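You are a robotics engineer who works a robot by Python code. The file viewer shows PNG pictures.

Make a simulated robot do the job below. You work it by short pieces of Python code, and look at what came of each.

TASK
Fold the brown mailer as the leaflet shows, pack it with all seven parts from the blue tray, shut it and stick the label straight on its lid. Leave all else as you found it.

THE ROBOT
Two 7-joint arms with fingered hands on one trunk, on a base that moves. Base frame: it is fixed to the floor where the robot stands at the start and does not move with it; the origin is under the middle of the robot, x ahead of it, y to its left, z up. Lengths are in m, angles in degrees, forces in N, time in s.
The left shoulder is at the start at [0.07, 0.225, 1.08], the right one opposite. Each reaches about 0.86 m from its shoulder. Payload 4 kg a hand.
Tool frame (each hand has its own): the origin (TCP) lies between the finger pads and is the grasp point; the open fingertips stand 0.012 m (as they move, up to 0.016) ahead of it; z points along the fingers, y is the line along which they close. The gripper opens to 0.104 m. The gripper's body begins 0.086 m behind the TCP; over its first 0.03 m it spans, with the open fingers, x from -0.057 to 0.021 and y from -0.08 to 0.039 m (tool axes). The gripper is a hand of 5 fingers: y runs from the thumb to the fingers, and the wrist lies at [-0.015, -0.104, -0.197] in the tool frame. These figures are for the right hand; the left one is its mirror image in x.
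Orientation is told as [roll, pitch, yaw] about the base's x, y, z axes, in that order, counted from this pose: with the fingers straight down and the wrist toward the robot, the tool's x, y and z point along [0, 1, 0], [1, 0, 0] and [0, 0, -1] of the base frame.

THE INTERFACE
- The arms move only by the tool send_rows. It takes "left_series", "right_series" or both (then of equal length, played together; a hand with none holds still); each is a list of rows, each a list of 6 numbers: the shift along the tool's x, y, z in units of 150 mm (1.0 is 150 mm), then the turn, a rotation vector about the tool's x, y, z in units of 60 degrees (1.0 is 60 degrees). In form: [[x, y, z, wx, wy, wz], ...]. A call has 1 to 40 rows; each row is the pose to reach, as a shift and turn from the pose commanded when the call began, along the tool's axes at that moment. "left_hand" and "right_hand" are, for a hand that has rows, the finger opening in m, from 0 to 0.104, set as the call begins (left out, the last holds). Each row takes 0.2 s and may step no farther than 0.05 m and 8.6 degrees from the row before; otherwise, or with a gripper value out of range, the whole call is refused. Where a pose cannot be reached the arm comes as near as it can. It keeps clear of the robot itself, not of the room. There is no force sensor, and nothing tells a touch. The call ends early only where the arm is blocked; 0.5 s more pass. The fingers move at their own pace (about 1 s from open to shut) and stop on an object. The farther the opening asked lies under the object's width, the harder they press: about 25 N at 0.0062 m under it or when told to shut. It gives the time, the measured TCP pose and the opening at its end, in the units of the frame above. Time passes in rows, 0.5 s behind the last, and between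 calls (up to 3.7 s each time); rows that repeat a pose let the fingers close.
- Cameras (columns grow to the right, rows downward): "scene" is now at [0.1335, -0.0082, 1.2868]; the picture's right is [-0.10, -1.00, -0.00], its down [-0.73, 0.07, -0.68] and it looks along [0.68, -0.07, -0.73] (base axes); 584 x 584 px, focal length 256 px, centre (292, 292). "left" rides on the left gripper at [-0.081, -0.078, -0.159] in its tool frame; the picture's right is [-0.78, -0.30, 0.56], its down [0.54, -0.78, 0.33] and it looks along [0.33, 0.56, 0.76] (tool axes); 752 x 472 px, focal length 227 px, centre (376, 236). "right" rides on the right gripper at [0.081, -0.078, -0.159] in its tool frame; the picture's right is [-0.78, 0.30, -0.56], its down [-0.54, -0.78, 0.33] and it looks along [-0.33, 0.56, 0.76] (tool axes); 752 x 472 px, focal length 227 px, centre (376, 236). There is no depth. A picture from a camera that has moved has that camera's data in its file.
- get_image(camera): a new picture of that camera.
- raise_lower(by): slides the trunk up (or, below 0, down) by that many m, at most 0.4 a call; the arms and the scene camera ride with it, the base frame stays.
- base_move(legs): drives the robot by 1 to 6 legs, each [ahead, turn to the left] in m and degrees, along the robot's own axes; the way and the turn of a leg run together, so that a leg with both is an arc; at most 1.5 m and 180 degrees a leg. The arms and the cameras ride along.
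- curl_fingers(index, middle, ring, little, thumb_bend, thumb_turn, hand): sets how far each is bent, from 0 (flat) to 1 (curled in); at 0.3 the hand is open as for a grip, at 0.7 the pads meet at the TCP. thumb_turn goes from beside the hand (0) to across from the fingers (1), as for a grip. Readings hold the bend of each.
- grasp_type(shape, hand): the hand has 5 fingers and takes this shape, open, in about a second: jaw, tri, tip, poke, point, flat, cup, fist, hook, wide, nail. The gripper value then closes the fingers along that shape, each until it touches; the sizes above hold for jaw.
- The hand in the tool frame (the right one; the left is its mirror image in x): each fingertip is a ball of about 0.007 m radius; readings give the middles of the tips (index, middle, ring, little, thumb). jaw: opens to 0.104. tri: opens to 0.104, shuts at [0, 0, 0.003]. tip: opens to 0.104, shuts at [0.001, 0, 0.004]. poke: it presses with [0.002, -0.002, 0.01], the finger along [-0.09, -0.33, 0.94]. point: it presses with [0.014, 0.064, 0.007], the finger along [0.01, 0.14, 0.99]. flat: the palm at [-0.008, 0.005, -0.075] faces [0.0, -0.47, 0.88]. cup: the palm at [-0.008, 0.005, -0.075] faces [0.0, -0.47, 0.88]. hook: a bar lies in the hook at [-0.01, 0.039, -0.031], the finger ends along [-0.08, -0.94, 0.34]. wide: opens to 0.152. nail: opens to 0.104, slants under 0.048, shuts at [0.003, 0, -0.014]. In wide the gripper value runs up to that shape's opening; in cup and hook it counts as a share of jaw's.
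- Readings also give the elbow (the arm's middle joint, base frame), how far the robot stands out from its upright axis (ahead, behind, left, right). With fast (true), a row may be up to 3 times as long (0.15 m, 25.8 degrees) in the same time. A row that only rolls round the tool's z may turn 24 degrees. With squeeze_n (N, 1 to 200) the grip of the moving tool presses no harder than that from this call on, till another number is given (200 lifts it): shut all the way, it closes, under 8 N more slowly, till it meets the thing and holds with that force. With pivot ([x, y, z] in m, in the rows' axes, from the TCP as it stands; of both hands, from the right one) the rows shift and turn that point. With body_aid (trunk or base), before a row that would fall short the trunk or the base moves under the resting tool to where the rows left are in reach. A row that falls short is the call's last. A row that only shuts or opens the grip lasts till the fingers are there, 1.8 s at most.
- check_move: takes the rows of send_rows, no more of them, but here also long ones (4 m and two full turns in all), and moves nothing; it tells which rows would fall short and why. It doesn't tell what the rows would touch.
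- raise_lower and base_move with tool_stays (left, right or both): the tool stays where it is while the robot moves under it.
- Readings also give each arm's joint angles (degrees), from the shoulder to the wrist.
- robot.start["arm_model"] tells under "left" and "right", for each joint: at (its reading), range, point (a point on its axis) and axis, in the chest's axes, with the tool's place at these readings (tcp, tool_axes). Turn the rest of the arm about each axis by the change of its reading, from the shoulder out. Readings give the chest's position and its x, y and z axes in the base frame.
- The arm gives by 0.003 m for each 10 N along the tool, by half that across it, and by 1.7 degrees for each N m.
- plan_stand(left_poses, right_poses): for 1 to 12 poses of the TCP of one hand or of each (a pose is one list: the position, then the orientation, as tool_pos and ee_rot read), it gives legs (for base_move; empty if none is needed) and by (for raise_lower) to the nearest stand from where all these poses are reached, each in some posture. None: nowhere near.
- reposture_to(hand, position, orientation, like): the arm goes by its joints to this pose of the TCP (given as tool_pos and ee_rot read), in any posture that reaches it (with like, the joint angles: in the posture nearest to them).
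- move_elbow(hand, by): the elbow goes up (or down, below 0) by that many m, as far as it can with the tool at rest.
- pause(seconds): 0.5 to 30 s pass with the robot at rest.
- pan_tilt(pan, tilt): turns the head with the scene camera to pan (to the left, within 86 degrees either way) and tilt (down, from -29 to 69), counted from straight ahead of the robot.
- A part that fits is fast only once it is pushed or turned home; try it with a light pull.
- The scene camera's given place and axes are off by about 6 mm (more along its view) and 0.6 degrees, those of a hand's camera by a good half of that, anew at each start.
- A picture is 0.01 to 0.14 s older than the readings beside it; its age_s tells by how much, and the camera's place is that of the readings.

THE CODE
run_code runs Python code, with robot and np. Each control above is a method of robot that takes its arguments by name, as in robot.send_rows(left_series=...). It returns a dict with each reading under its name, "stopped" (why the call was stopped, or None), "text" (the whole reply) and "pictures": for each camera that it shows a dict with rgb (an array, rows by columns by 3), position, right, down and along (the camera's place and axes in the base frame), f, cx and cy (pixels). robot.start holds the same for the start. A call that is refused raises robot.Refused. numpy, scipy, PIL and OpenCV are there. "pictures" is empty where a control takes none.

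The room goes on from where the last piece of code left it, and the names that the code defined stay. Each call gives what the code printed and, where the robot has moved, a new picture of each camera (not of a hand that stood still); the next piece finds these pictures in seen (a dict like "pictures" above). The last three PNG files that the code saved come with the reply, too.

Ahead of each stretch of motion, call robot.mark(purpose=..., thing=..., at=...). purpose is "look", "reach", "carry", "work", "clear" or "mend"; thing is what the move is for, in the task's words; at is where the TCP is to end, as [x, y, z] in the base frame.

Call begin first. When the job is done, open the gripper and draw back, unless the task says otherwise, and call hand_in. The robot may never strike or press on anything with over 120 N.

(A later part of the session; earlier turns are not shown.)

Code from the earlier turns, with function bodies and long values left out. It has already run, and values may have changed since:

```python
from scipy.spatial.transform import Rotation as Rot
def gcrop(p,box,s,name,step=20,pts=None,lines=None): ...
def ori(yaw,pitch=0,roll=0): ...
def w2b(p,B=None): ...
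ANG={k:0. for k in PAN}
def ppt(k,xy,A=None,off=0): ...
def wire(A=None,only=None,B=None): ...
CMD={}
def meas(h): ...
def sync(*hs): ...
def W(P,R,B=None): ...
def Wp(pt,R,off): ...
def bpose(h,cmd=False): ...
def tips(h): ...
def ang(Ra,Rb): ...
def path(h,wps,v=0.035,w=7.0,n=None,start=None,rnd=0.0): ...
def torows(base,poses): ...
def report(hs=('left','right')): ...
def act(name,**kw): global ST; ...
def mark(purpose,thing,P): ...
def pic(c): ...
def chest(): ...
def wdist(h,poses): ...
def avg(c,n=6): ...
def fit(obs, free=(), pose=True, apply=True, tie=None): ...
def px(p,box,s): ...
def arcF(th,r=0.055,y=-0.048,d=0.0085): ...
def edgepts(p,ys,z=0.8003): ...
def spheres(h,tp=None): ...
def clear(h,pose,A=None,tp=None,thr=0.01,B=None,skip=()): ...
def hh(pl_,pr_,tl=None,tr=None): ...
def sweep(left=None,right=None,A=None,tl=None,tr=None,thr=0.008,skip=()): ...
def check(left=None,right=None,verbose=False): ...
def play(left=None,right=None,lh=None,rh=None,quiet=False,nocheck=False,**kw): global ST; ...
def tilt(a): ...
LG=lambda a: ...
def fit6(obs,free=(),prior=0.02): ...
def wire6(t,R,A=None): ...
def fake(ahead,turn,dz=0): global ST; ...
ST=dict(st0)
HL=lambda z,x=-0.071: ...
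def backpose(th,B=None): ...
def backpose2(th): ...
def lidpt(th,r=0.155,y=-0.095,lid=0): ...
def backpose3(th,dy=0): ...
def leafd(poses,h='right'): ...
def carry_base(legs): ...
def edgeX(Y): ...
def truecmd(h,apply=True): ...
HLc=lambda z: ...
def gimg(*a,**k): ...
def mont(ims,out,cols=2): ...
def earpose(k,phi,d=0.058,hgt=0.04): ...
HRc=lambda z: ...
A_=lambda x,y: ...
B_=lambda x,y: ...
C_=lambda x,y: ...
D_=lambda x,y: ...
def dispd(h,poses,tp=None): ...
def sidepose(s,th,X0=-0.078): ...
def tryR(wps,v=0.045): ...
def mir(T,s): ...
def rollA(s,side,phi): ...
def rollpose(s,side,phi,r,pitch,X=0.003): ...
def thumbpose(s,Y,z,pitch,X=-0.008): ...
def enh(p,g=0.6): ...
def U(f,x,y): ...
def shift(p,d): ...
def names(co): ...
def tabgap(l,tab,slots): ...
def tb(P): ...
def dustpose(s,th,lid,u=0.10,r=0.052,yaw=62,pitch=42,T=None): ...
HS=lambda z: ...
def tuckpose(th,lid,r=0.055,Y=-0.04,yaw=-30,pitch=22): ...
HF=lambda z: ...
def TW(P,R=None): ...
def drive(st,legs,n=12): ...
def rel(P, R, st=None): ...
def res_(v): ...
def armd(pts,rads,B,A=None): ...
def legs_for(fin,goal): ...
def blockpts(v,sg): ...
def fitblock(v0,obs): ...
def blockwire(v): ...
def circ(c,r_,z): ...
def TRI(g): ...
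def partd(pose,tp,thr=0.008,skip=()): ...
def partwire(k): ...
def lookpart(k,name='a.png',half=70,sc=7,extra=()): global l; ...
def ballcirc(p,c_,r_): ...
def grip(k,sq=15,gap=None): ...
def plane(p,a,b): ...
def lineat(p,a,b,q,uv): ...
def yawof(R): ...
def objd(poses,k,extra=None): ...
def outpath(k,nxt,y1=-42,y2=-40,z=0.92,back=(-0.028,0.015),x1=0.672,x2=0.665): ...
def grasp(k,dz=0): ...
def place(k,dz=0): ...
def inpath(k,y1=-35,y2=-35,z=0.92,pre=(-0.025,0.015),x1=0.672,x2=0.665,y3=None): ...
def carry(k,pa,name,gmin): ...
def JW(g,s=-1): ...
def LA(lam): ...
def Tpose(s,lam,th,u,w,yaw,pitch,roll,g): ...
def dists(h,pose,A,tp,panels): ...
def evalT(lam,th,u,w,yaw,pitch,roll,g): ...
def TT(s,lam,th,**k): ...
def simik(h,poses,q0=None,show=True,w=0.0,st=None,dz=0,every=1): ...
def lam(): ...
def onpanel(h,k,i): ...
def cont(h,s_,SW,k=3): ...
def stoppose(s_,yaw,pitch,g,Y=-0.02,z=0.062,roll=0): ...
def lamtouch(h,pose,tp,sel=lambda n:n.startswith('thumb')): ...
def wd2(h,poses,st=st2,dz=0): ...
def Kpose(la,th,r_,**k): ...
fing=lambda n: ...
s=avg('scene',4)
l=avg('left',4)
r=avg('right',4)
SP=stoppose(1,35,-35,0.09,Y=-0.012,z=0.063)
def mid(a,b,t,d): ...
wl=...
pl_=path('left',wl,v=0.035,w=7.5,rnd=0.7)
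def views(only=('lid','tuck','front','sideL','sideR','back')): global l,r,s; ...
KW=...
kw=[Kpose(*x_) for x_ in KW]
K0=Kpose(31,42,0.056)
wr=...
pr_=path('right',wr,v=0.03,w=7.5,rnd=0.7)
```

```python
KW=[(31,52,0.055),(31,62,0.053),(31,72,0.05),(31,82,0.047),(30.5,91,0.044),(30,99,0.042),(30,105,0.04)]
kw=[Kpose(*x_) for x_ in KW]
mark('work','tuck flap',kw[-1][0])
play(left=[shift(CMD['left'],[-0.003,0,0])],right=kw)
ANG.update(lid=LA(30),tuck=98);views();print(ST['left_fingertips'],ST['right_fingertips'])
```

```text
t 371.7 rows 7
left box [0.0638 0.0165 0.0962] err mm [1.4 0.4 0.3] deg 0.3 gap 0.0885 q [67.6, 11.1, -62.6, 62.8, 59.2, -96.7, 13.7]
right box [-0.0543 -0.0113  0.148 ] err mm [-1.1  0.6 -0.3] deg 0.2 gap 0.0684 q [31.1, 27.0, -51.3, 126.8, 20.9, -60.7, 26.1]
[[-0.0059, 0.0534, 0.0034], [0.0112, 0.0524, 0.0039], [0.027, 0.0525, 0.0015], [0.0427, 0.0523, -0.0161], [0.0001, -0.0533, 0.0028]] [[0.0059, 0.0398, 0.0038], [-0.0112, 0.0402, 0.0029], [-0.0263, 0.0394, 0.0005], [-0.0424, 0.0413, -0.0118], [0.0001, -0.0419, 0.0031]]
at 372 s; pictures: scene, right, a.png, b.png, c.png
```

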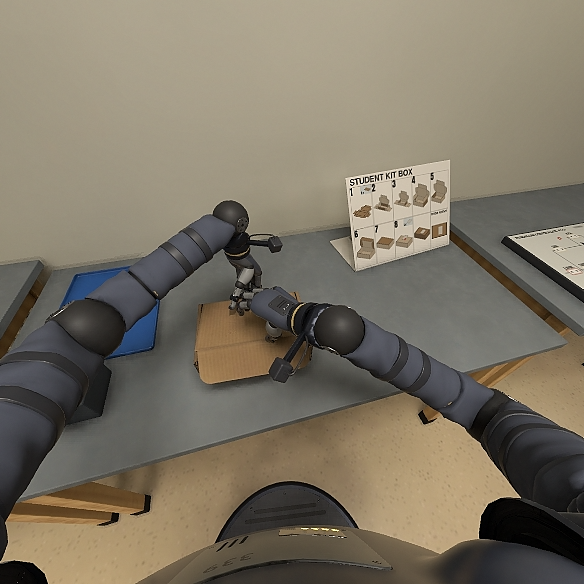

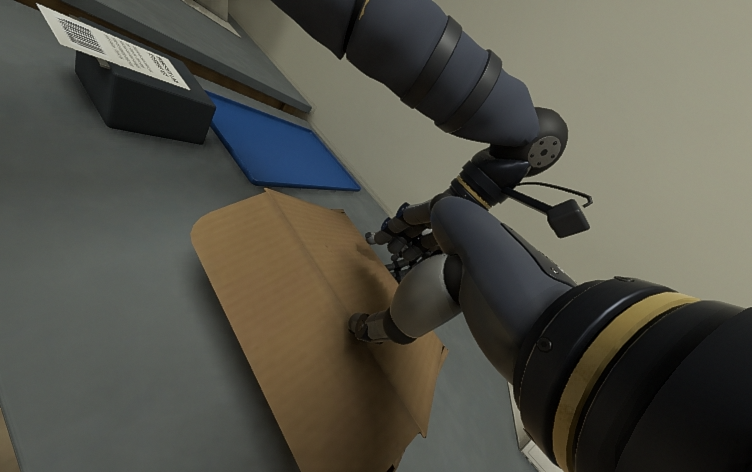

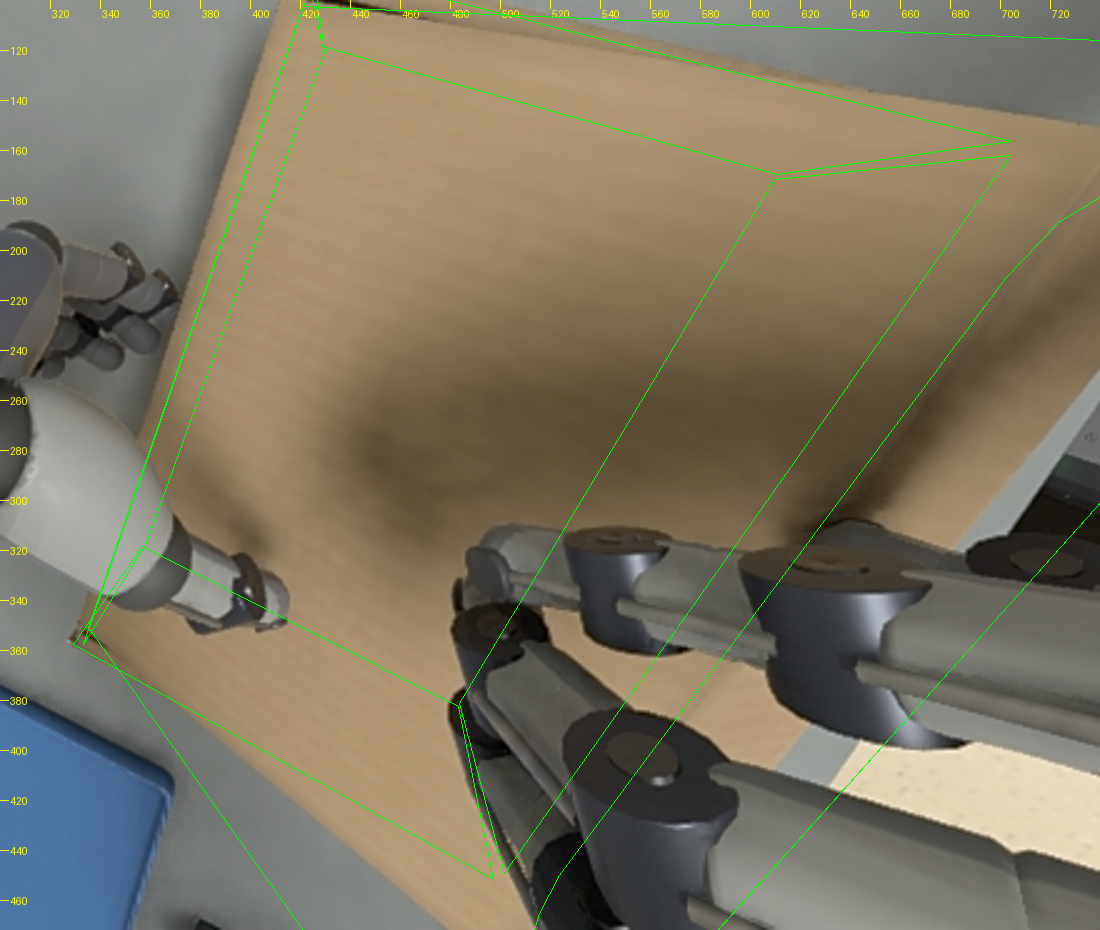

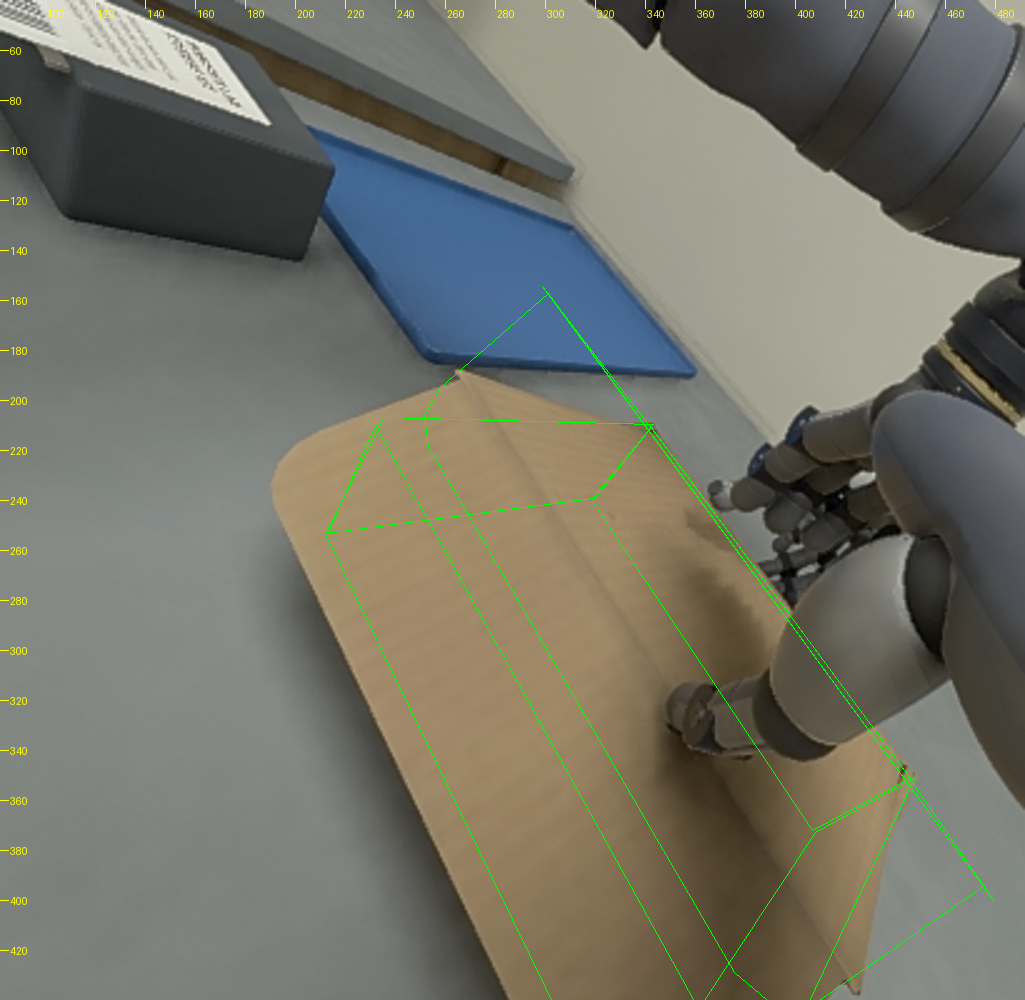

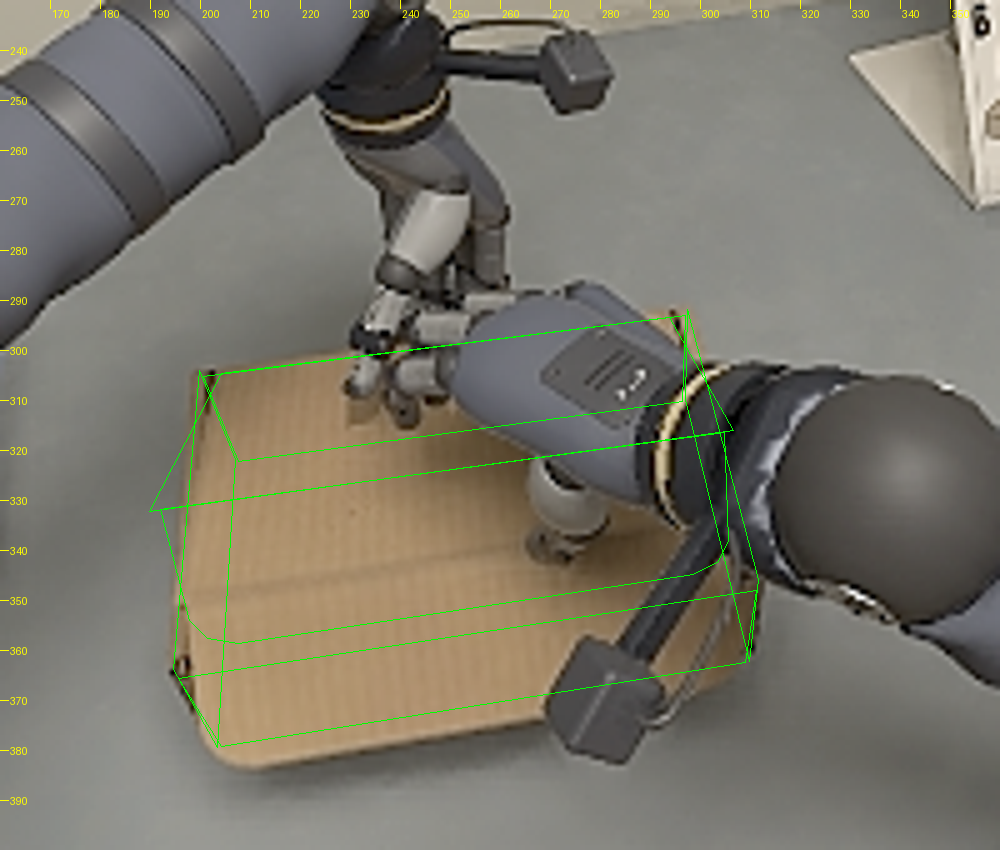

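```python
fr=px(r,(82,40),2.5);fs=px(s,(160,230),5);fl=px(l,(300,100),2.5)
obs=[fr(458,372,'lid',(0.334,0.121)),fr(858,993,'lid',(0.334,-0.121)),fr(650,427,'lid',(0.165,0.121)),fr(276,505,'tuck',(0.406,0.1)),fs(243,768,'tuck',(0.406,0.1)),fs(180,606,'lid',(0.334,0.121)),
 fs(172,672,'front',(-0.163,0.133)),fs(197,372,'back',(0.165,0.133)),fs(686,309,'back',(0.165,-0.133)),fl(70,640,'back',(0.165,0.133)),fr(915,770,'back',(0.165,-0.133)),fs(757,578,'front',(-0.163,-0.133))]
fit(obs,free=('lid','tuck'));print(lam())
EP=dict(Y=-0.002,yaw=4,pitch=4,g=0.1)
def Epose(la,th,h_=0.008,dx=0,**k):
    # backs of the fingers against the tuck's free edge; h_: edge height above the middle fingertip's centre
    p={**EP,**k};e=ppt('tuck',(0.407,p['Y']),{'tuck':th,'lid':LA(la)},-0.001)
    return Wp(e+[-0.0075-0.14*h_+dx,0,-h_],ori(p['yaw'],p['pitch']),JW(p['g'],-1)[1])
EW=[(31,54),(31,62),(31,70),(31,78),(31,86),(31,93),(31,99),(31,104)]
ew=[Epose(a,b,0.011-0.005*i/7) for i,(a,b) in enumerate(EW)]
sweep(right=ew,A=[{'lid':LA(a),'tuck':b} for a,b in EW],tl=JW(0.09,1),tr=JW(0.1,-1),thr=0.008)
print(np.round([w2b(p[0]) for p in ew],4),wdist('right',ew).round(3))
E0=Epose(31,54,0.02,dx=-0.012)
wr=[shift(CMD['right'],[-0.014,0,0.032]),mid(CMD['right'],E0,0.5,[0.005,0,0.052]),shift(E0,[0,0,0.022]),E0]
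pr_=path('right',wr,v=0.03,w=7.5,rnd=0.7)
sweep(right=pr_,A={'lid':LA(31.5),'tuck':55},tl=JW(0.09,1),tr=JW(0.1,-1),thr=0.012);print(wdist('right',pr_).round(3),check(None,pr_+ew,verbose=True))
_=simik('right',pr_+ew,every=3)
```

```text
c [ 0.7284 -0.0508  0.8003] yaw 5.9 {'lid': 75.2, 'tuck': 53.2} res [-0.3  0.4 -0.9 -1.8  4.2  3.7  0.  -0.4  1.9 -0.9  0.1 -0.9  0.7  0.3 -0.1  0.2  0.2 -0.4  1.9  3.3  0.2  2.4  1.  -0.2]
13.249618626725464
0 L {} R {'tuck:ring': 1, 'tuck:middle': 1, 'tuck:ring_tip': 2, 'tuck:little_tip': 3, 'tuck:index': 7, 'tuck:index_tip': 7, 'tuck:middle_tip': 7} 
1 L {} R {'tuck:ring': 1, 'tuck:middle': 1, 'tuck:ring_tip': 2, 'tuck:little_tip': 4, 'tuck:middle_tip': 6, 'tuck:index': 7, 'tuck:index_tip': 7} 
2 L {} R {'tuck:ring': 1, 'tuck:middle': 1, 'tuck:ring_tip': 2, 'tuck:little_tip': 4, 'tuck:index_tip': 6, 'tuck:middle_tip': 6, 'tuck:index': 7} 
3 L {} R {'tuck:ring_tip': 1, 'tuck:ring': 1, 'tuck:middle': 1, 'tuck:little_tip': 4, 'tuck:middle_tip': 5, 'tuck:index_tip': 6, 'tuck:index': 7} 
4 L {} R {'tuck:middle': 0, 'tuck:ring_tip': 1, 'tuck:ring': 1, 'tuck:little_tip': 4, 'tuck:middle_tip': 5, 'tuck:index': 6, 'tuck:index_tip': 6} 
5 L {} R {'tuck:middle': 0, 'tuck:ring_tip': 1, 'tuck:ring': 2, 'tuck:little_tip': 4, 'tuck:middle_tip': 4, 'tuck:index_tip': 5, 'tuck:index': 6} 
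6 L {} R {'tuck:ring_tip': 0, 'tuck:middle': 0, 'tuck:ring': 2, 'tuck:little_tip': 3, 'tuck:middle_tip': 4, 'tuck:index_tip': 5, 'tuck:index': 6} 
7 L {} R {'tuck:ring_tip': 0, 'tuck:middle': 0, 'tuck:ring': 1, 'tuck:little_tip': 3, 'tuck:index_tip': 4, 'tuck:middle_tip': 4, 'front:middle_tip': 5, 'front:index_tip': 6, 'tuck:index': 6} 
[[-0.1949  0.005   0.1284]
 [-0.1903  0.005   0.12  ]
 [-0.1844  0.005   0.1122]
 [-0.1775  0.005   0.1054]
 [-0.1696  0.005   0.0996]
 [-0.1619  0.005   0.0956]
 [-0.1549  0.005   0.093 ]
 [-0.1489  0.005   0.0915]] [0.281 0.286 0.292 0.298 0.305 0.311 0.317 0.321]
0 L {} R {'tuck:thumb_tip': -7, 'tuck:thumb': 0} 
1 L {} R {'tuck:thumb_tip': 9} 
5 L {} R {'tuck:middle_tip': 10} 
6 L {} R {'tuck:ring_tip': 8, 'tuck:middle_tip': 8, 'tuck:index_tip': 10, 'tuck:middle': 12} 
CHECK ['every row is in reach']
[0.305 0.287 0.275 0.268 0.264 0.264 0.27  0.276] True
[ 33.  27. -50. 130.  22. -65.  27.] err 0 margin 14 elbow [-0.31 -0.38  0.15]
[  34.   13.  -56.  138.    7. -101.   43.] err 0 margin 6 elbow [-0.29 -0.31  0.13]
[  14.   -5.  -62.  138.  -25. -115.   35.] err 20 margin 0 elbow [-0.38 -0.2   0.08]
[  10.   -4.  -59.  134.  -27. -113.   34.] err 0 margin 2 elbow [-0.4  -0.2   0.08]
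[  10.   -2.  -57.  131.  -24. -107.   35.] err 0 margin 8 elbow [-0.41 -0.21  0.07]
[  11.   -2.  -54.  127.  -22. -104.   35.] err 0 margin 11 elbow [-0.4  -0.21  0.08]
at 372 s; pictures: scene
```

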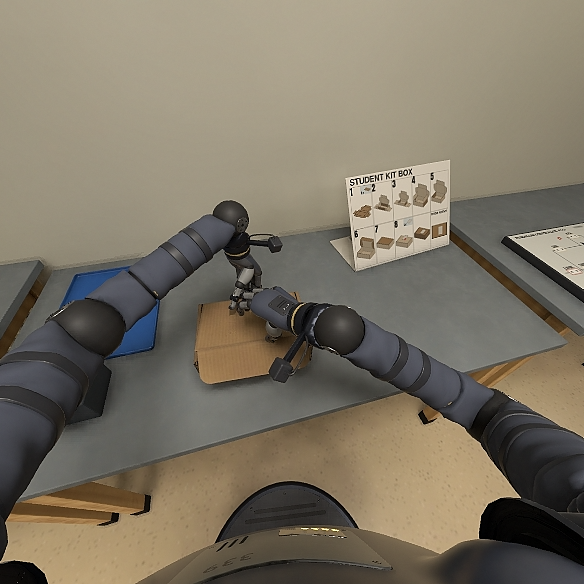

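```python
EP=dict(Y=-0.002,yaw=5,pitch=10,g=0.085)
ew=[Epose(a,b,0.011-0.005*i/7) for i,(a,b) in enumerate(EW)]
E0=Epose(31,54,0.02,dx=-0.012)
wr=[shift(CMD['right'],[-0.018,0,0.036]),mid(CMD['right'],E0,0.5,[0.005,-0.005,0.05]),shift(E0,[0,0,0.022]),E0]
pr_=path('right',wr,v=0.028,w=7.5,rnd=0.7)
sweep(right=pr_,A={'lid':LA(31.5),'tuck':54},tl=JW(0.09,1),tr=JW(0.085,-1),thr=0.012);print(wdist('right',pr_).round(3),check(None,pr_+ew,verbose=True))
_=simik('right',pr_+ew,every=3,w=0.02)
mark('mend','tuck flap',E0[0])
play(right=pr_,rh=0.085)
ANG.update(lid=LA(31),tuck=53)
def views(only=('lid','tuck','front','sideL','sideR','back')):
    global s,l,r
    s=avg('scene',4);l=avg('left',4);r=avg('right',4)
    gcrop(enh(l,0.7),(300,60,752,472),2.4,'a.png',step=20,lines=wire(only=only))
    gcrop(enh(r,0.7),(180,80,560,440),2.8,'b.png',step=20,lines=wire(only=only))
    gcrop(enh(s,0.7),(160,230,360,400),5,'c.png',step=10,lines=wire(only=only))
views();print(ST['right_fingertips'])
```

```text
0 L {} R {'tuck:thumb_tip': -7, 'tuck:thumb': 0} 
1 L {} R {'tuck:thumb_tip': 8} 
5 L {} R {'tuck:middle_tip': 8, 'tuck:index_tip': 11, 'tuck:ring_tip': 11} 
6 L {} R {'tuck:ring_tip': 8, 'tuck:middle_tip': 8, 'tuck:index_tip': 10, 'tuck:middle': 10} 
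7 L {} R {'tuck:middle': 12} 
CHECK ['every row is in reach']
[0.305 0.286 0.271 0.263 0.258 0.259 0.266 0.273] True
[ 33.  27. -51. 131.  22. -65.  27.] err 0 margin 13 elbow [-0.31 -0.38  0.15]
[ 33.  15. -58. 139.   4. -97.  43.] err 0 margin 5 elbow [-0.3  -0.32  0.13]
[  21.    3.  -69.  138.  -22. -115.   46.] err 4 margin 0 elbow [-0.35 -0.24  0.09]
[  15.    3.  -65.  135.  -25. -109.   43.] err 0 margin 6 elbow [-0.38 -0.24  0.08]
[  11.    3.  -61.  131.  -25. -102.   41.] err 0 margin 13 elbow [-0.4  -0.24  0.07]
[ 11.   2. -57. 128. -24. -98.  39.] err 0 margin 16 elbow [-0.4  -0.23  0.07]
t 374.3 rows 8
right box [-0.1996  0.0051  0.1135] err mm [ 1.   0.4 -1.2] deg 0.2 gap 0.0828 q [17.2, 4.8, -70.9, 136.8, -25.2, -112.3, 48.3]
[[0.0059, 0.0501, 0.0039], [-0.011, 0.0477, 0.0036], [-0.0279, 0.0505, 0.0004], [-0.0418, 0.0493, -0.0144], [0.0002, -0.0501, 0.0028]]
at 374 s; pictures: scene, right, a.png, b.png, c.png
```

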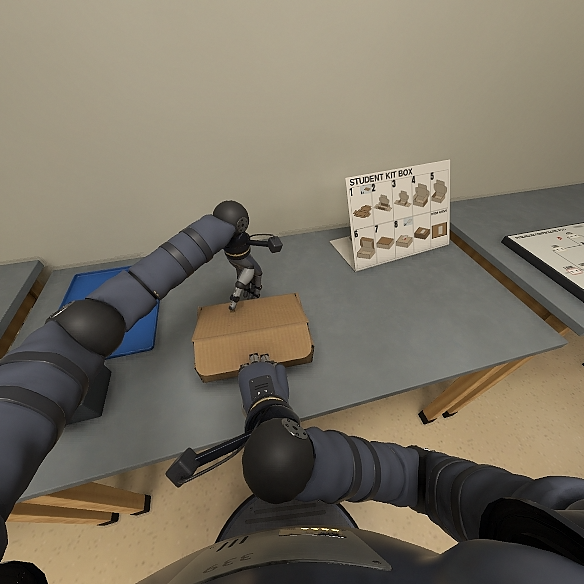

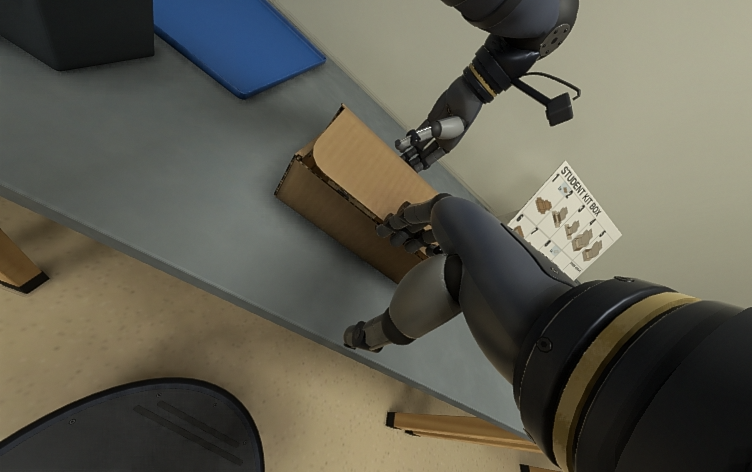

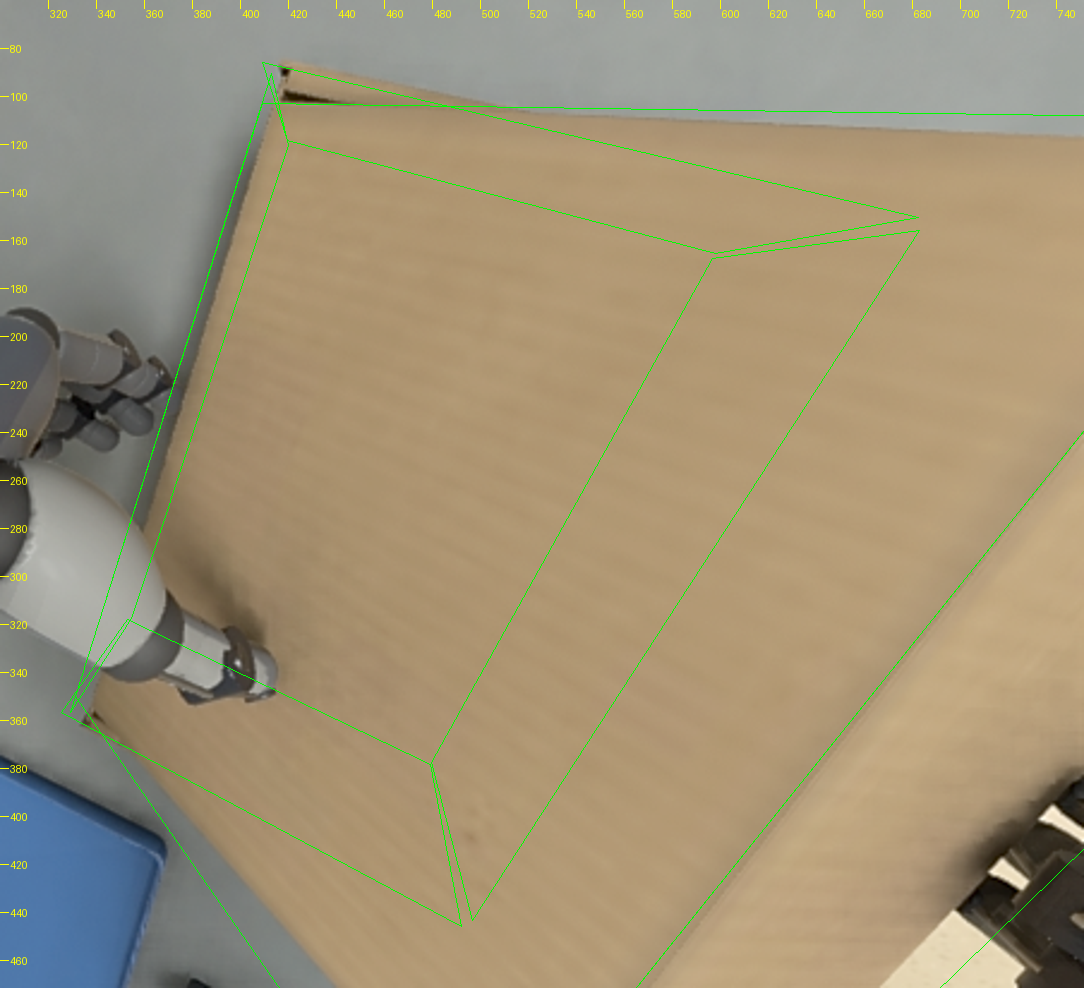

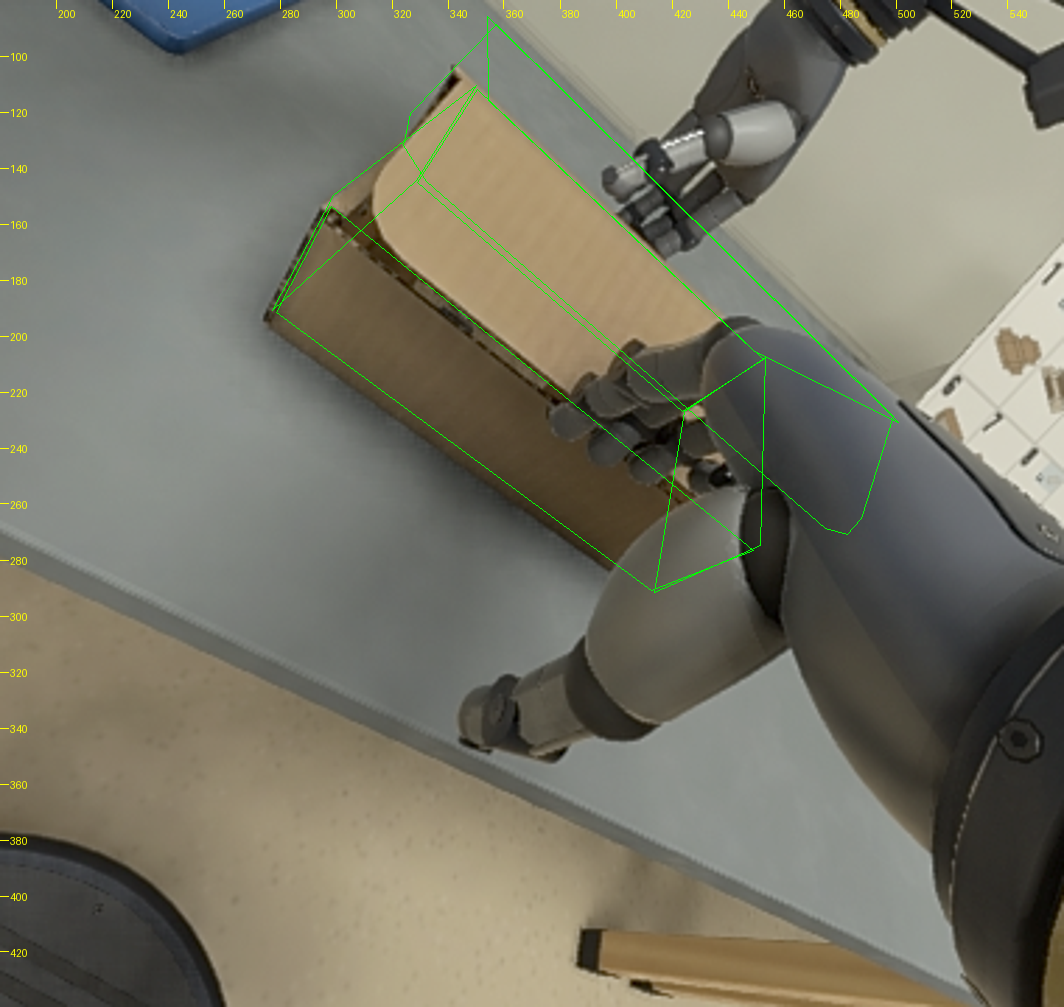

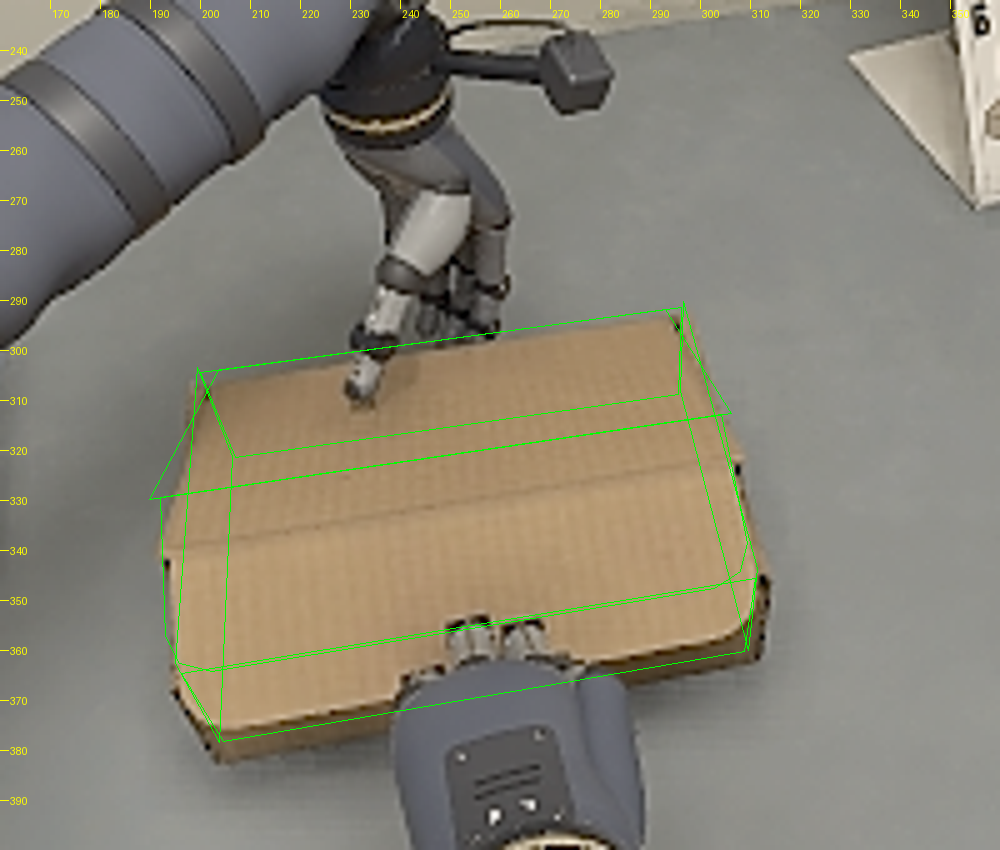

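```python
fr=px(r,(180,80),2.8);fs=px(s,(160,230),5);fl=px(l,(300,60),2.4)
obs=[fr(456,66,'lid',(0.334,0.121)),fr(266,320,'floor',(-0.0865,0.134)),fr(322,210,'front',(-0.163,0.134)),fr(394,247,'tuck',(0.407,0.1)),
 fs(158,556,'lid',(0.334,0.121)),fs(745,455,'lid',(0.334,-0.121)),fs(218,735,'tuck',(0.407,0.1)),fs(712,645,'tuck',(0.407,-0.1)),fs(216,765,'floor',(-0.0865,0.134)),fs(762,660,'floor',(-0.0865,-0.134)),
 fs(173,690,'front',(-0.163,0.134)),fs(769,580,'front',(-0.163,-0.134)),fs(193,381,'back',(0.165,0.134)),fs(686,311,'back',(0.165,-0.134)),fl(80,722,'back',(0.165,0.134)),fl(280,62,'back',(0.165,-0.134))]
fit(obs,free=('lid','tuck'));print(lam(),ppt('tuck',(0.407,0)))
report();print(clear('right',meas('right'),thr=0.012),clear('left',meas('left'),thr=0.015))
P,R=meas('right');print([w2b(P+R@np.array(t)).round(4) for t in ST['right_fingertips'][:4]])
gcrop(enh(r,0.6),(350,180,470,280),9,'a.png',step=10,lines=wire(only=['tuck','front']))
```

```text
c [ 0.7242 -0.0522  0.8003] yaw 6.9 {'lid': 63.6, 'tuck': 48.4} res [-0.2  0.8  0.  -0.9 -0.8  0.2 -1.5 -0.5  1.1 -1.2 -1.1 -0.   2.4 -1.9  2.9 -2.3  0.7 -2.1 -0.9 -1.4  0.7 -0.5  0.1  0.1 -0.3  0.4  0.5 -0.3  0.2  2.   0.9
  0. ]
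24.88532097374553 [-0.1358  0.      0.1216]
left box [0.0641 0.015  0.0957] err mm [ 1.6 -0.6 -0.2] deg 0.2 gap 0.0882 q [67.6, 11.0, -62.6, 62.8, 59.4, -96.8, 13.5]
right box [-0.1952  0.0092  0.1135] err mm [ 1.   0.4 -1.2] deg 0.2 gap 0.0828 q [17.2, 4.8, -70.9, 136.8, -25.2, -112.3, 48.3]
{'tuck:ring_tip': 0, 'tuck:index_tip': 3, 'tuck:middle': 3, 'tuck:ring': 4, 'tuck:middle_tip': 4, 'tuck:index': 5, 'tuck:little_tip': 10} {'back:index_tip': 0, 'back:index': 3, 'lid:index': 6, 'lid:thumb_tip': 8, 'back:middle_tip': 10, 'lid:index_tip': 11}
[array([-0.1458,  0.0187,  0.1185]), array([-0.1469,  0.0017,  0.1183]), array([-0.1435, -0.015 ,  0.1219]), array([-0.1463, -0.0292,  0.1363])]
at 374 s; pictures: a.png
```

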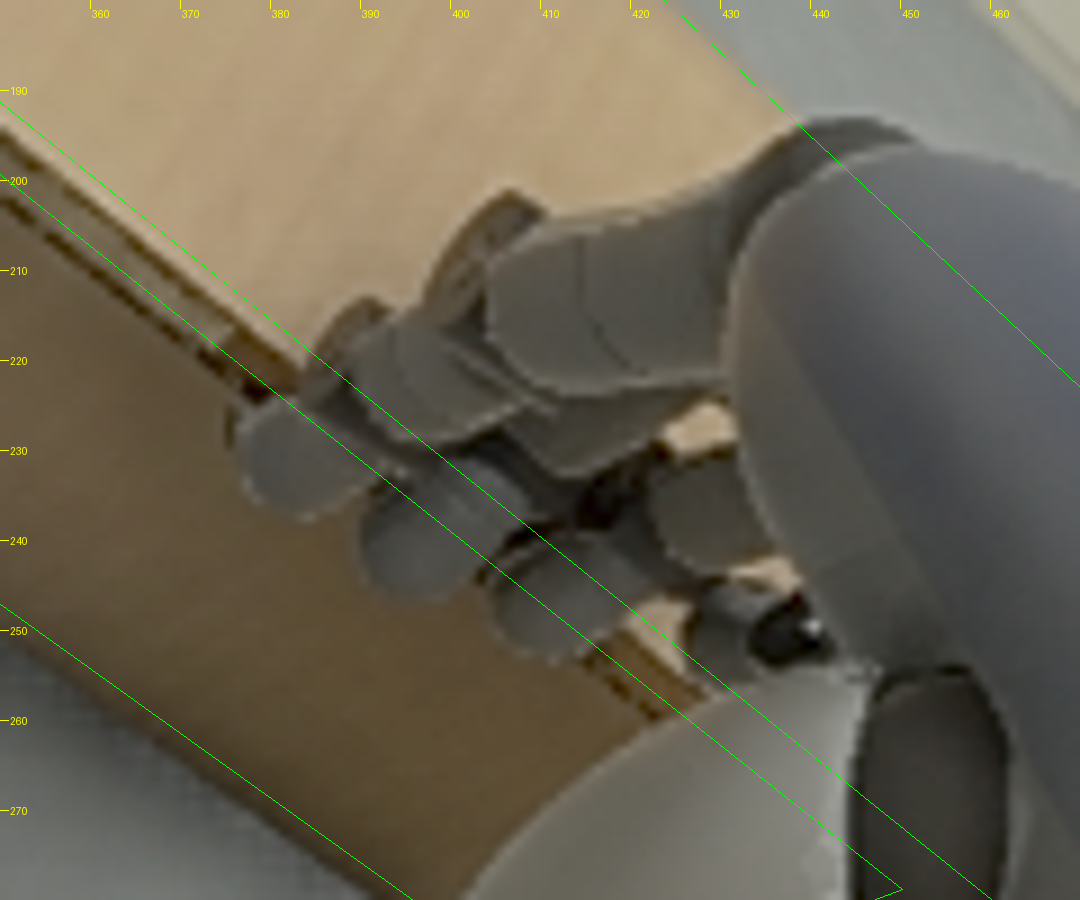

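```python
cp=np.array([-0.081,-0.078,-0.159]);cr=np.array([-0.78,-0.30,0.56]);cd=np.array([0.54,-0.78,0.33]);ca=np.array([0.33,0.56,0.76])
Ac=Rot.from_matrix(np.stack([cr,cd,ca],1)).as_matrix()
def onx(u,v,x):
    d=Ac@np.array([(u-376)/227,(v-236)/227,1]);return (cp+d*(x-cp[0])/d[0]).round(4)
for nm,tip,dip,pip,xt in (('g100',(370.7,220.5),(367.5,212),(353.8,206.2),-0.0076),('g56',(379,238.3),(373.5,222.5),(356,207),-0.0085),('g73',(376,232.3),(370.5,217.8),(354,205),-0.0085)):
    print(nm,onx(*tip,xt),onx(*dip,xt-0.0068),onx(*pip,xt-0.008))
```

```text
g100 [-0.0076  0.0664  0.0109] [-0.0144  0.0643 -0.0046] [-0.0156  0.0554 -0.0304]
g56 [-0.0085  0.0427  0.012 ] [-0.0153  0.0511 -0.0025] [-0.0165  0.0547 -0.0288]
g73 [-0.0085  0.0497  0.0104] [-0.0153  0.0557 -0.0051] [-0.0165  0.0557 -0.0311]
at 374 s; pictures: none, as the robot has not moved
```

```python
EP=dict(Y=-0.002,yaw=3,pitch=10,g=0.095)
E1=Epose(25,49,0.005,dx=-0.006)
print(w2b(E1[0])-w2b(CMD['right'][0]),check(None,[E1]))
mark('work','tuck flap',Epose(31,104,0.006)[0])
play(right=[E1,E1],rh=0.095)
views();print(ST['right_fingertips'])
```

```text
CHECK ["right hand would fall short: row 1 (row 1: the arm would meet the robot's body; short by 0.004 m and 0.0 degrees; the last pose is in reach with the trunk moved by 0.1 m; with body_aid the robot looks for a place from which the rows are in reach)"]
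[-0.0088 -0.0027 -0.0027] False
CHECK ["right hand would fall short: row 1 (row 1: the arm would meet the robot's body; short by 0.004 m and 0.0 degrees; the last pose is in reach with the trunk moved by 0.1 m; with body_aid the robot looks for a place from which the rows are in reach)"]
Traceback (most recent call last):
  File "code219", line 6, in <module>
    play(right=[E1,E1],rh=0.095)
    ~~~~^^^^^^^^^^^^^^^^^^^^^^^^
  File "code29", line 15, in play
    if not nocheck and not check(left,right): raise RuntimeError('not in reach')
                                              ^^^^^^^^^^^^^^^^^^^^^^^^^^^^^^^^^^
RuntimeError: not in reach
at 374 s; pictures: scene
```

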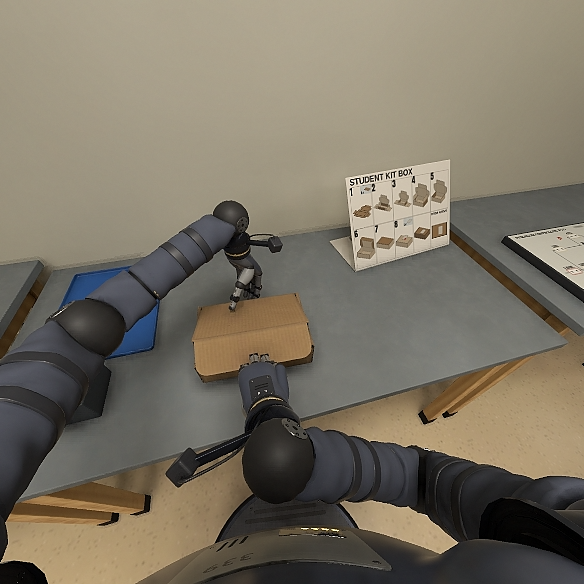

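```python
EP=dict(Y=0.001,yaw=3,pitch=10,g=0.095)
ew=[Epose(25,52,0.009),Epose(25.5,57,0.012),Epose(26,63,0.012),Epose(26.5,69,0.012)]
print(np.round([w2b(p[0])-w2b(CMD['right'][0]) for p in ew],4),check(None,ew))
play(right=ew,rh=0.095)
ANG.update(lid=LA(27),tuck=67);views();print(ST['right_fingertips'])
```

```text
[[-0.0018  0.0003 -0.0101]
 [ 0.0012  0.0003 -0.0168]
 [ 0.0057  0.0003 -0.0214]
 [ 0.0107  0.0003 -0.0255]] True
t 375.5 rows 4
right box [-0.1851  0.0096  0.0879] err mm [ 0.3  0.5 -1.3] deg 0.4 gap 0.0944 q [15.7, 7.3, -70.4, 133.1, -25.3, -106.6, 51.1]
[[0.0058, 0.0538, 0.0038], [-0.011, 0.055, 0.0047], [-0.0281, 0.055, 0.0004], [-0.043, 0.0542, -0.0167], [-0.0007, -0.0552, 0.0032]]
at 376 s; pictures: scene, right, a.png, b.png, c.png
```

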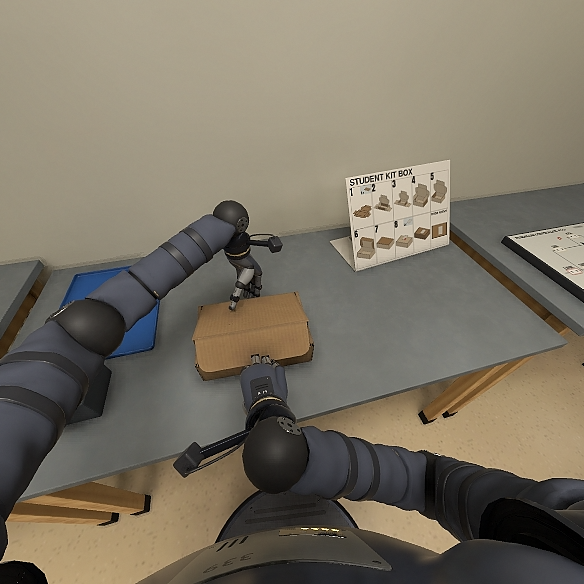

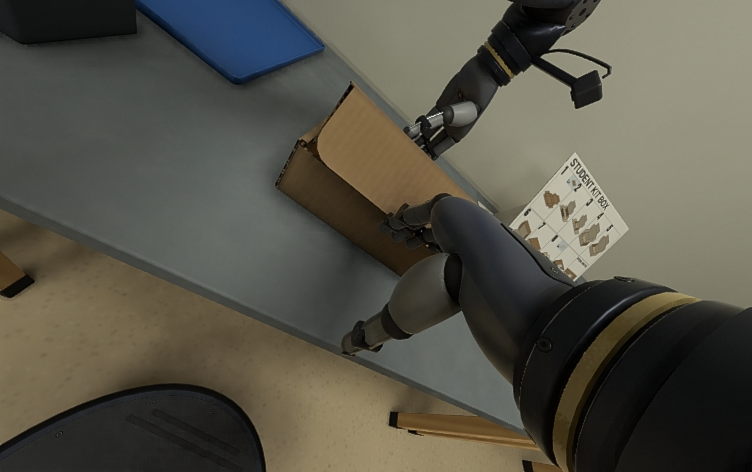

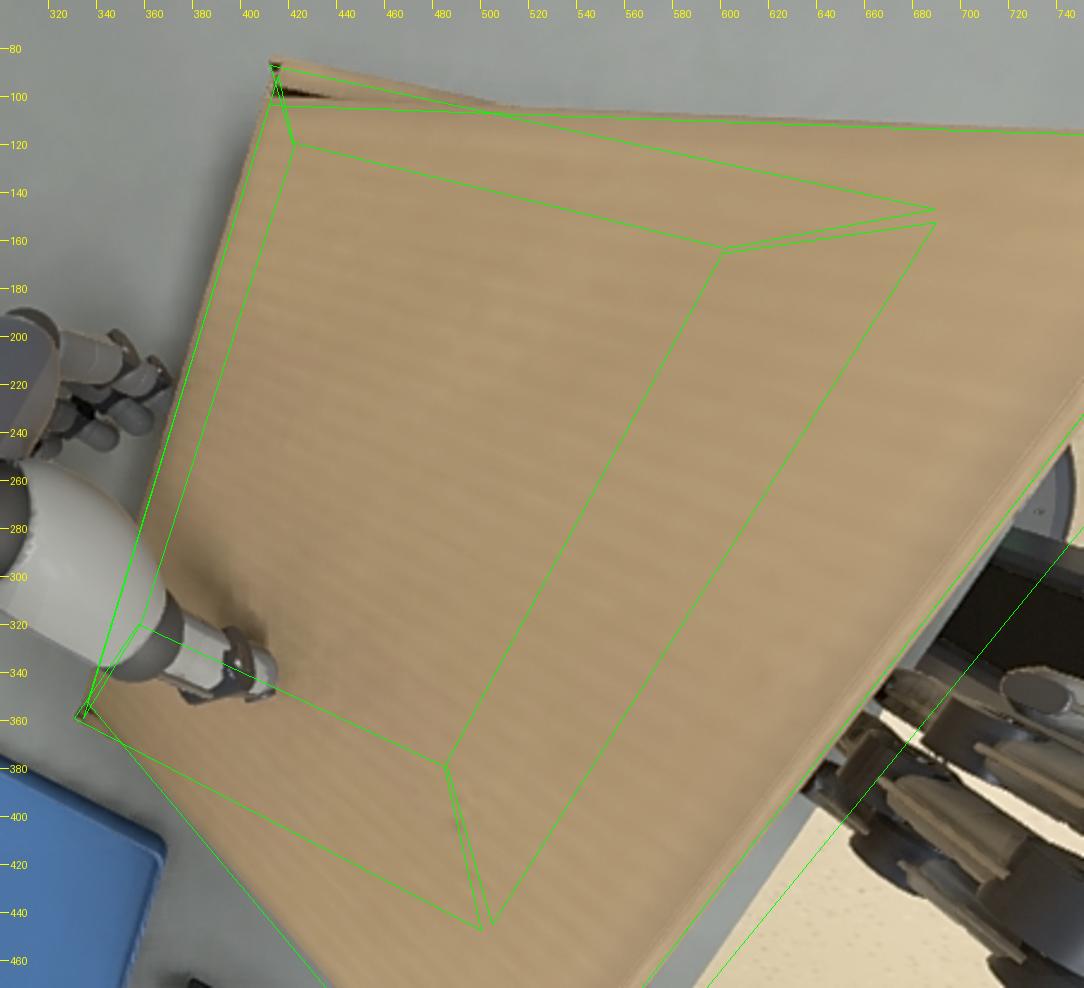

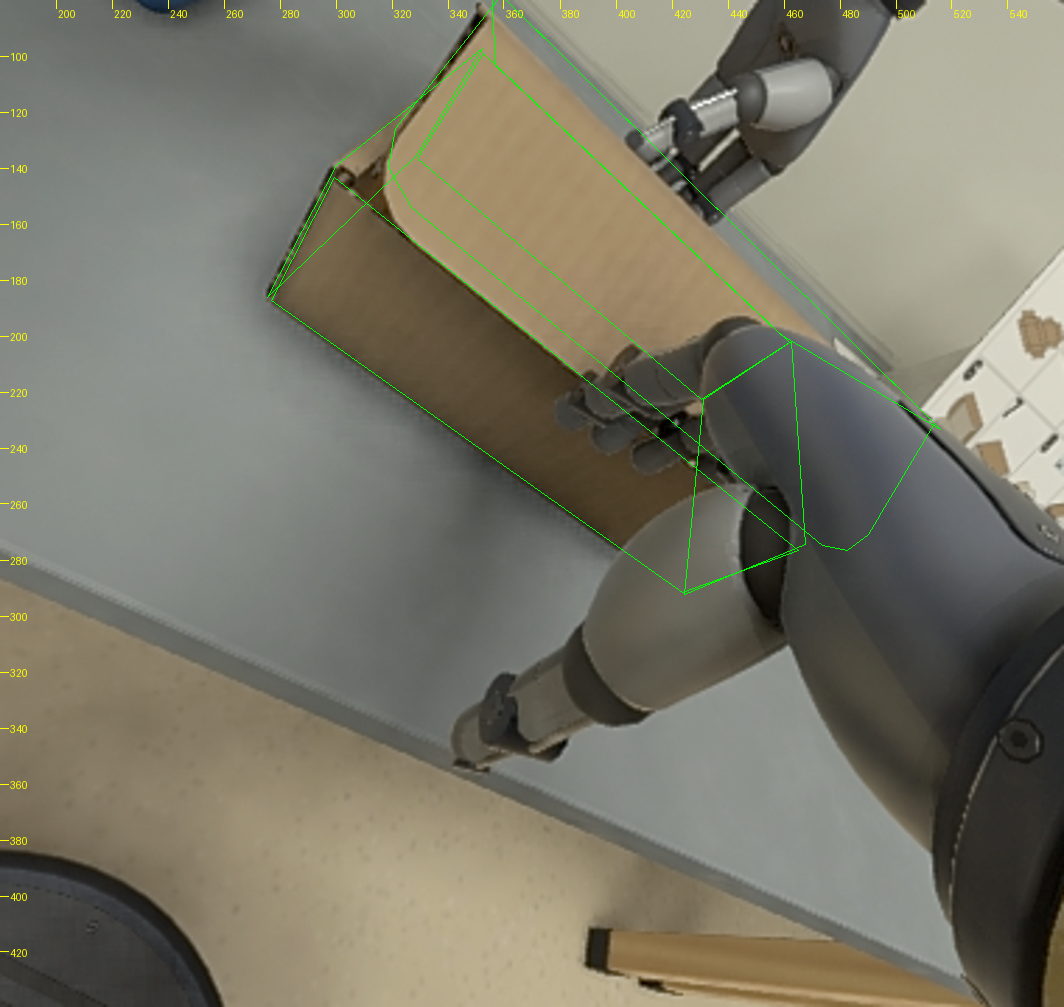

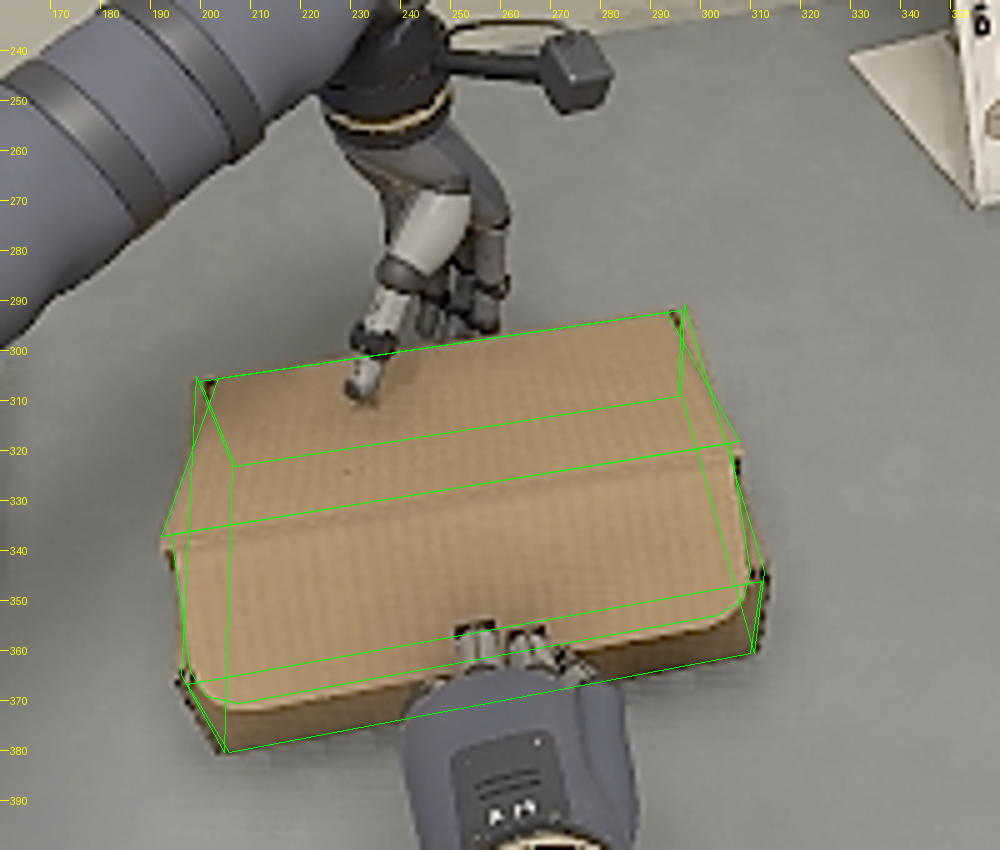

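```python
fr=px(r,(180,80),2.8);fs=px(s,(160,230),5);fl=px(l,(300,60),2.4)
obs=[fr(478,5,'lid',(0.334,0.121)),fr(266,297,'floor',(-0.0865,0.134)),fr(329,170,'front',(-0.163,0.134)),fr(404,235,'tuck',(0.407,0.1)),
 fs(162,547,'lid',(0.334,0.121)),fs(745,450,'lid',(0.334,-0.121)),fs(228,711,'tuck',(0.407,0.1)),fs(712,623,'tuck',(0.407,-0.1)),fs(219,756,'floor',(-0.0865,0.134)),fs(757,653,'floor',(-0.0865,-0.134)),
 fs(177,682,'front',(-0.163,0.134)),fs(768,573,'front',(-0.163,-0.134)),fl(74,718,'back',(0.165,0.134)),fl(270,60,'back',(0.165,-0.134))]
fit(obs,free=('lid','tuck'));print(lam(),ppt('tuck',(0.407,0)))
def tips(h):
    P,R=meas(h);return np.array([w2b(P+R@np.array(t)) for t in ST[h+'_fingertips']]).round(4)
print(tips('right'),tips('left')[[0,4]])
def Fpose(X,z,pitch,g=0.104,Y=0.002,yaw=3): return Wp((X,Y,z),ori(yaw,pitch),JW(g,-1)[1])
X0=tips('right')[1,0]
ew=[Fpose(X0+0.002,0.0905,11.5),Fpose(X0+0.006,0.089,13),Fpose(X0+0.011,0.088,14.5),Fpose(X0+0.016,0.088,16)]
print(check(None,ew))
```

```text
c [ 0.7272 -0.0519  0.8003] yaw 7.2 {'lid': 64.1, 'tuck': 70.0} res [ 0.6  0.3  0.6 -1.4 -0.1 -0.4 -1.9 -0.9  1.   0.  -1.1  0.1  4.  -0.2  0.8 -0.2  0.6 -1.4  0.  -1.4  0.4 -0.1  0.2 -0.1  0.9  2.3  0.5  0.1]
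24.38228982442206 [-0.1205  0.      0.0972]
[[-0.1348  0.0191  0.0939]
 [-0.1327  0.0024  0.0932]
 [-0.1326 -0.0147  0.0975]
 [-0.1358 -0.0298  0.1142]
 [-0.2417  0.0073  0.0748]] [[ 0.0896 -0.0141  0.0624]
 [ 0.025   0.0423  0.1244]]
True
at 376 s; pictures: scene
```

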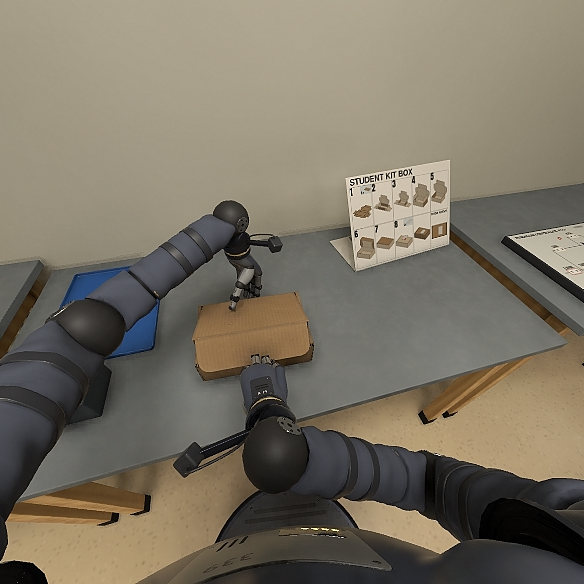

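```python
ew=[Fpose(X0+0.004,0.0935,11.5,g=0.1),Fpose(X0+0.009,0.093,13,g=0.1),Fpose(X0+0.014,0.093,14.5,g=0.1),Fpose(X0+0.019,0.093,16,g=0.1)]
print(check(None,ew))
play(right=ew,rh=0.1)
ANG.update(lid=LA(27.5),tuck=85);views();print(tips('right'))
```

```text
True
t 376.8 rows 4
right box [-0.1714  0.0097  0.0796] err mm [-1.2 -0.4 -1.8] deg 0.2 gap 0.0966 q [15.7, 10.5, -72.4, 131.2, -29.6, -99.4, 54.2]
[[-0.117   0.0191  0.0916]
 [-0.1163  0.0023  0.0908]
 [-0.1148 -0.0156  0.0959]
 [-0.1201 -0.0305  0.1124]
 [-0.2258  0.0068  0.0623]]
at 377 s; pictures: scene, right, a.png, b.png, c.png
```

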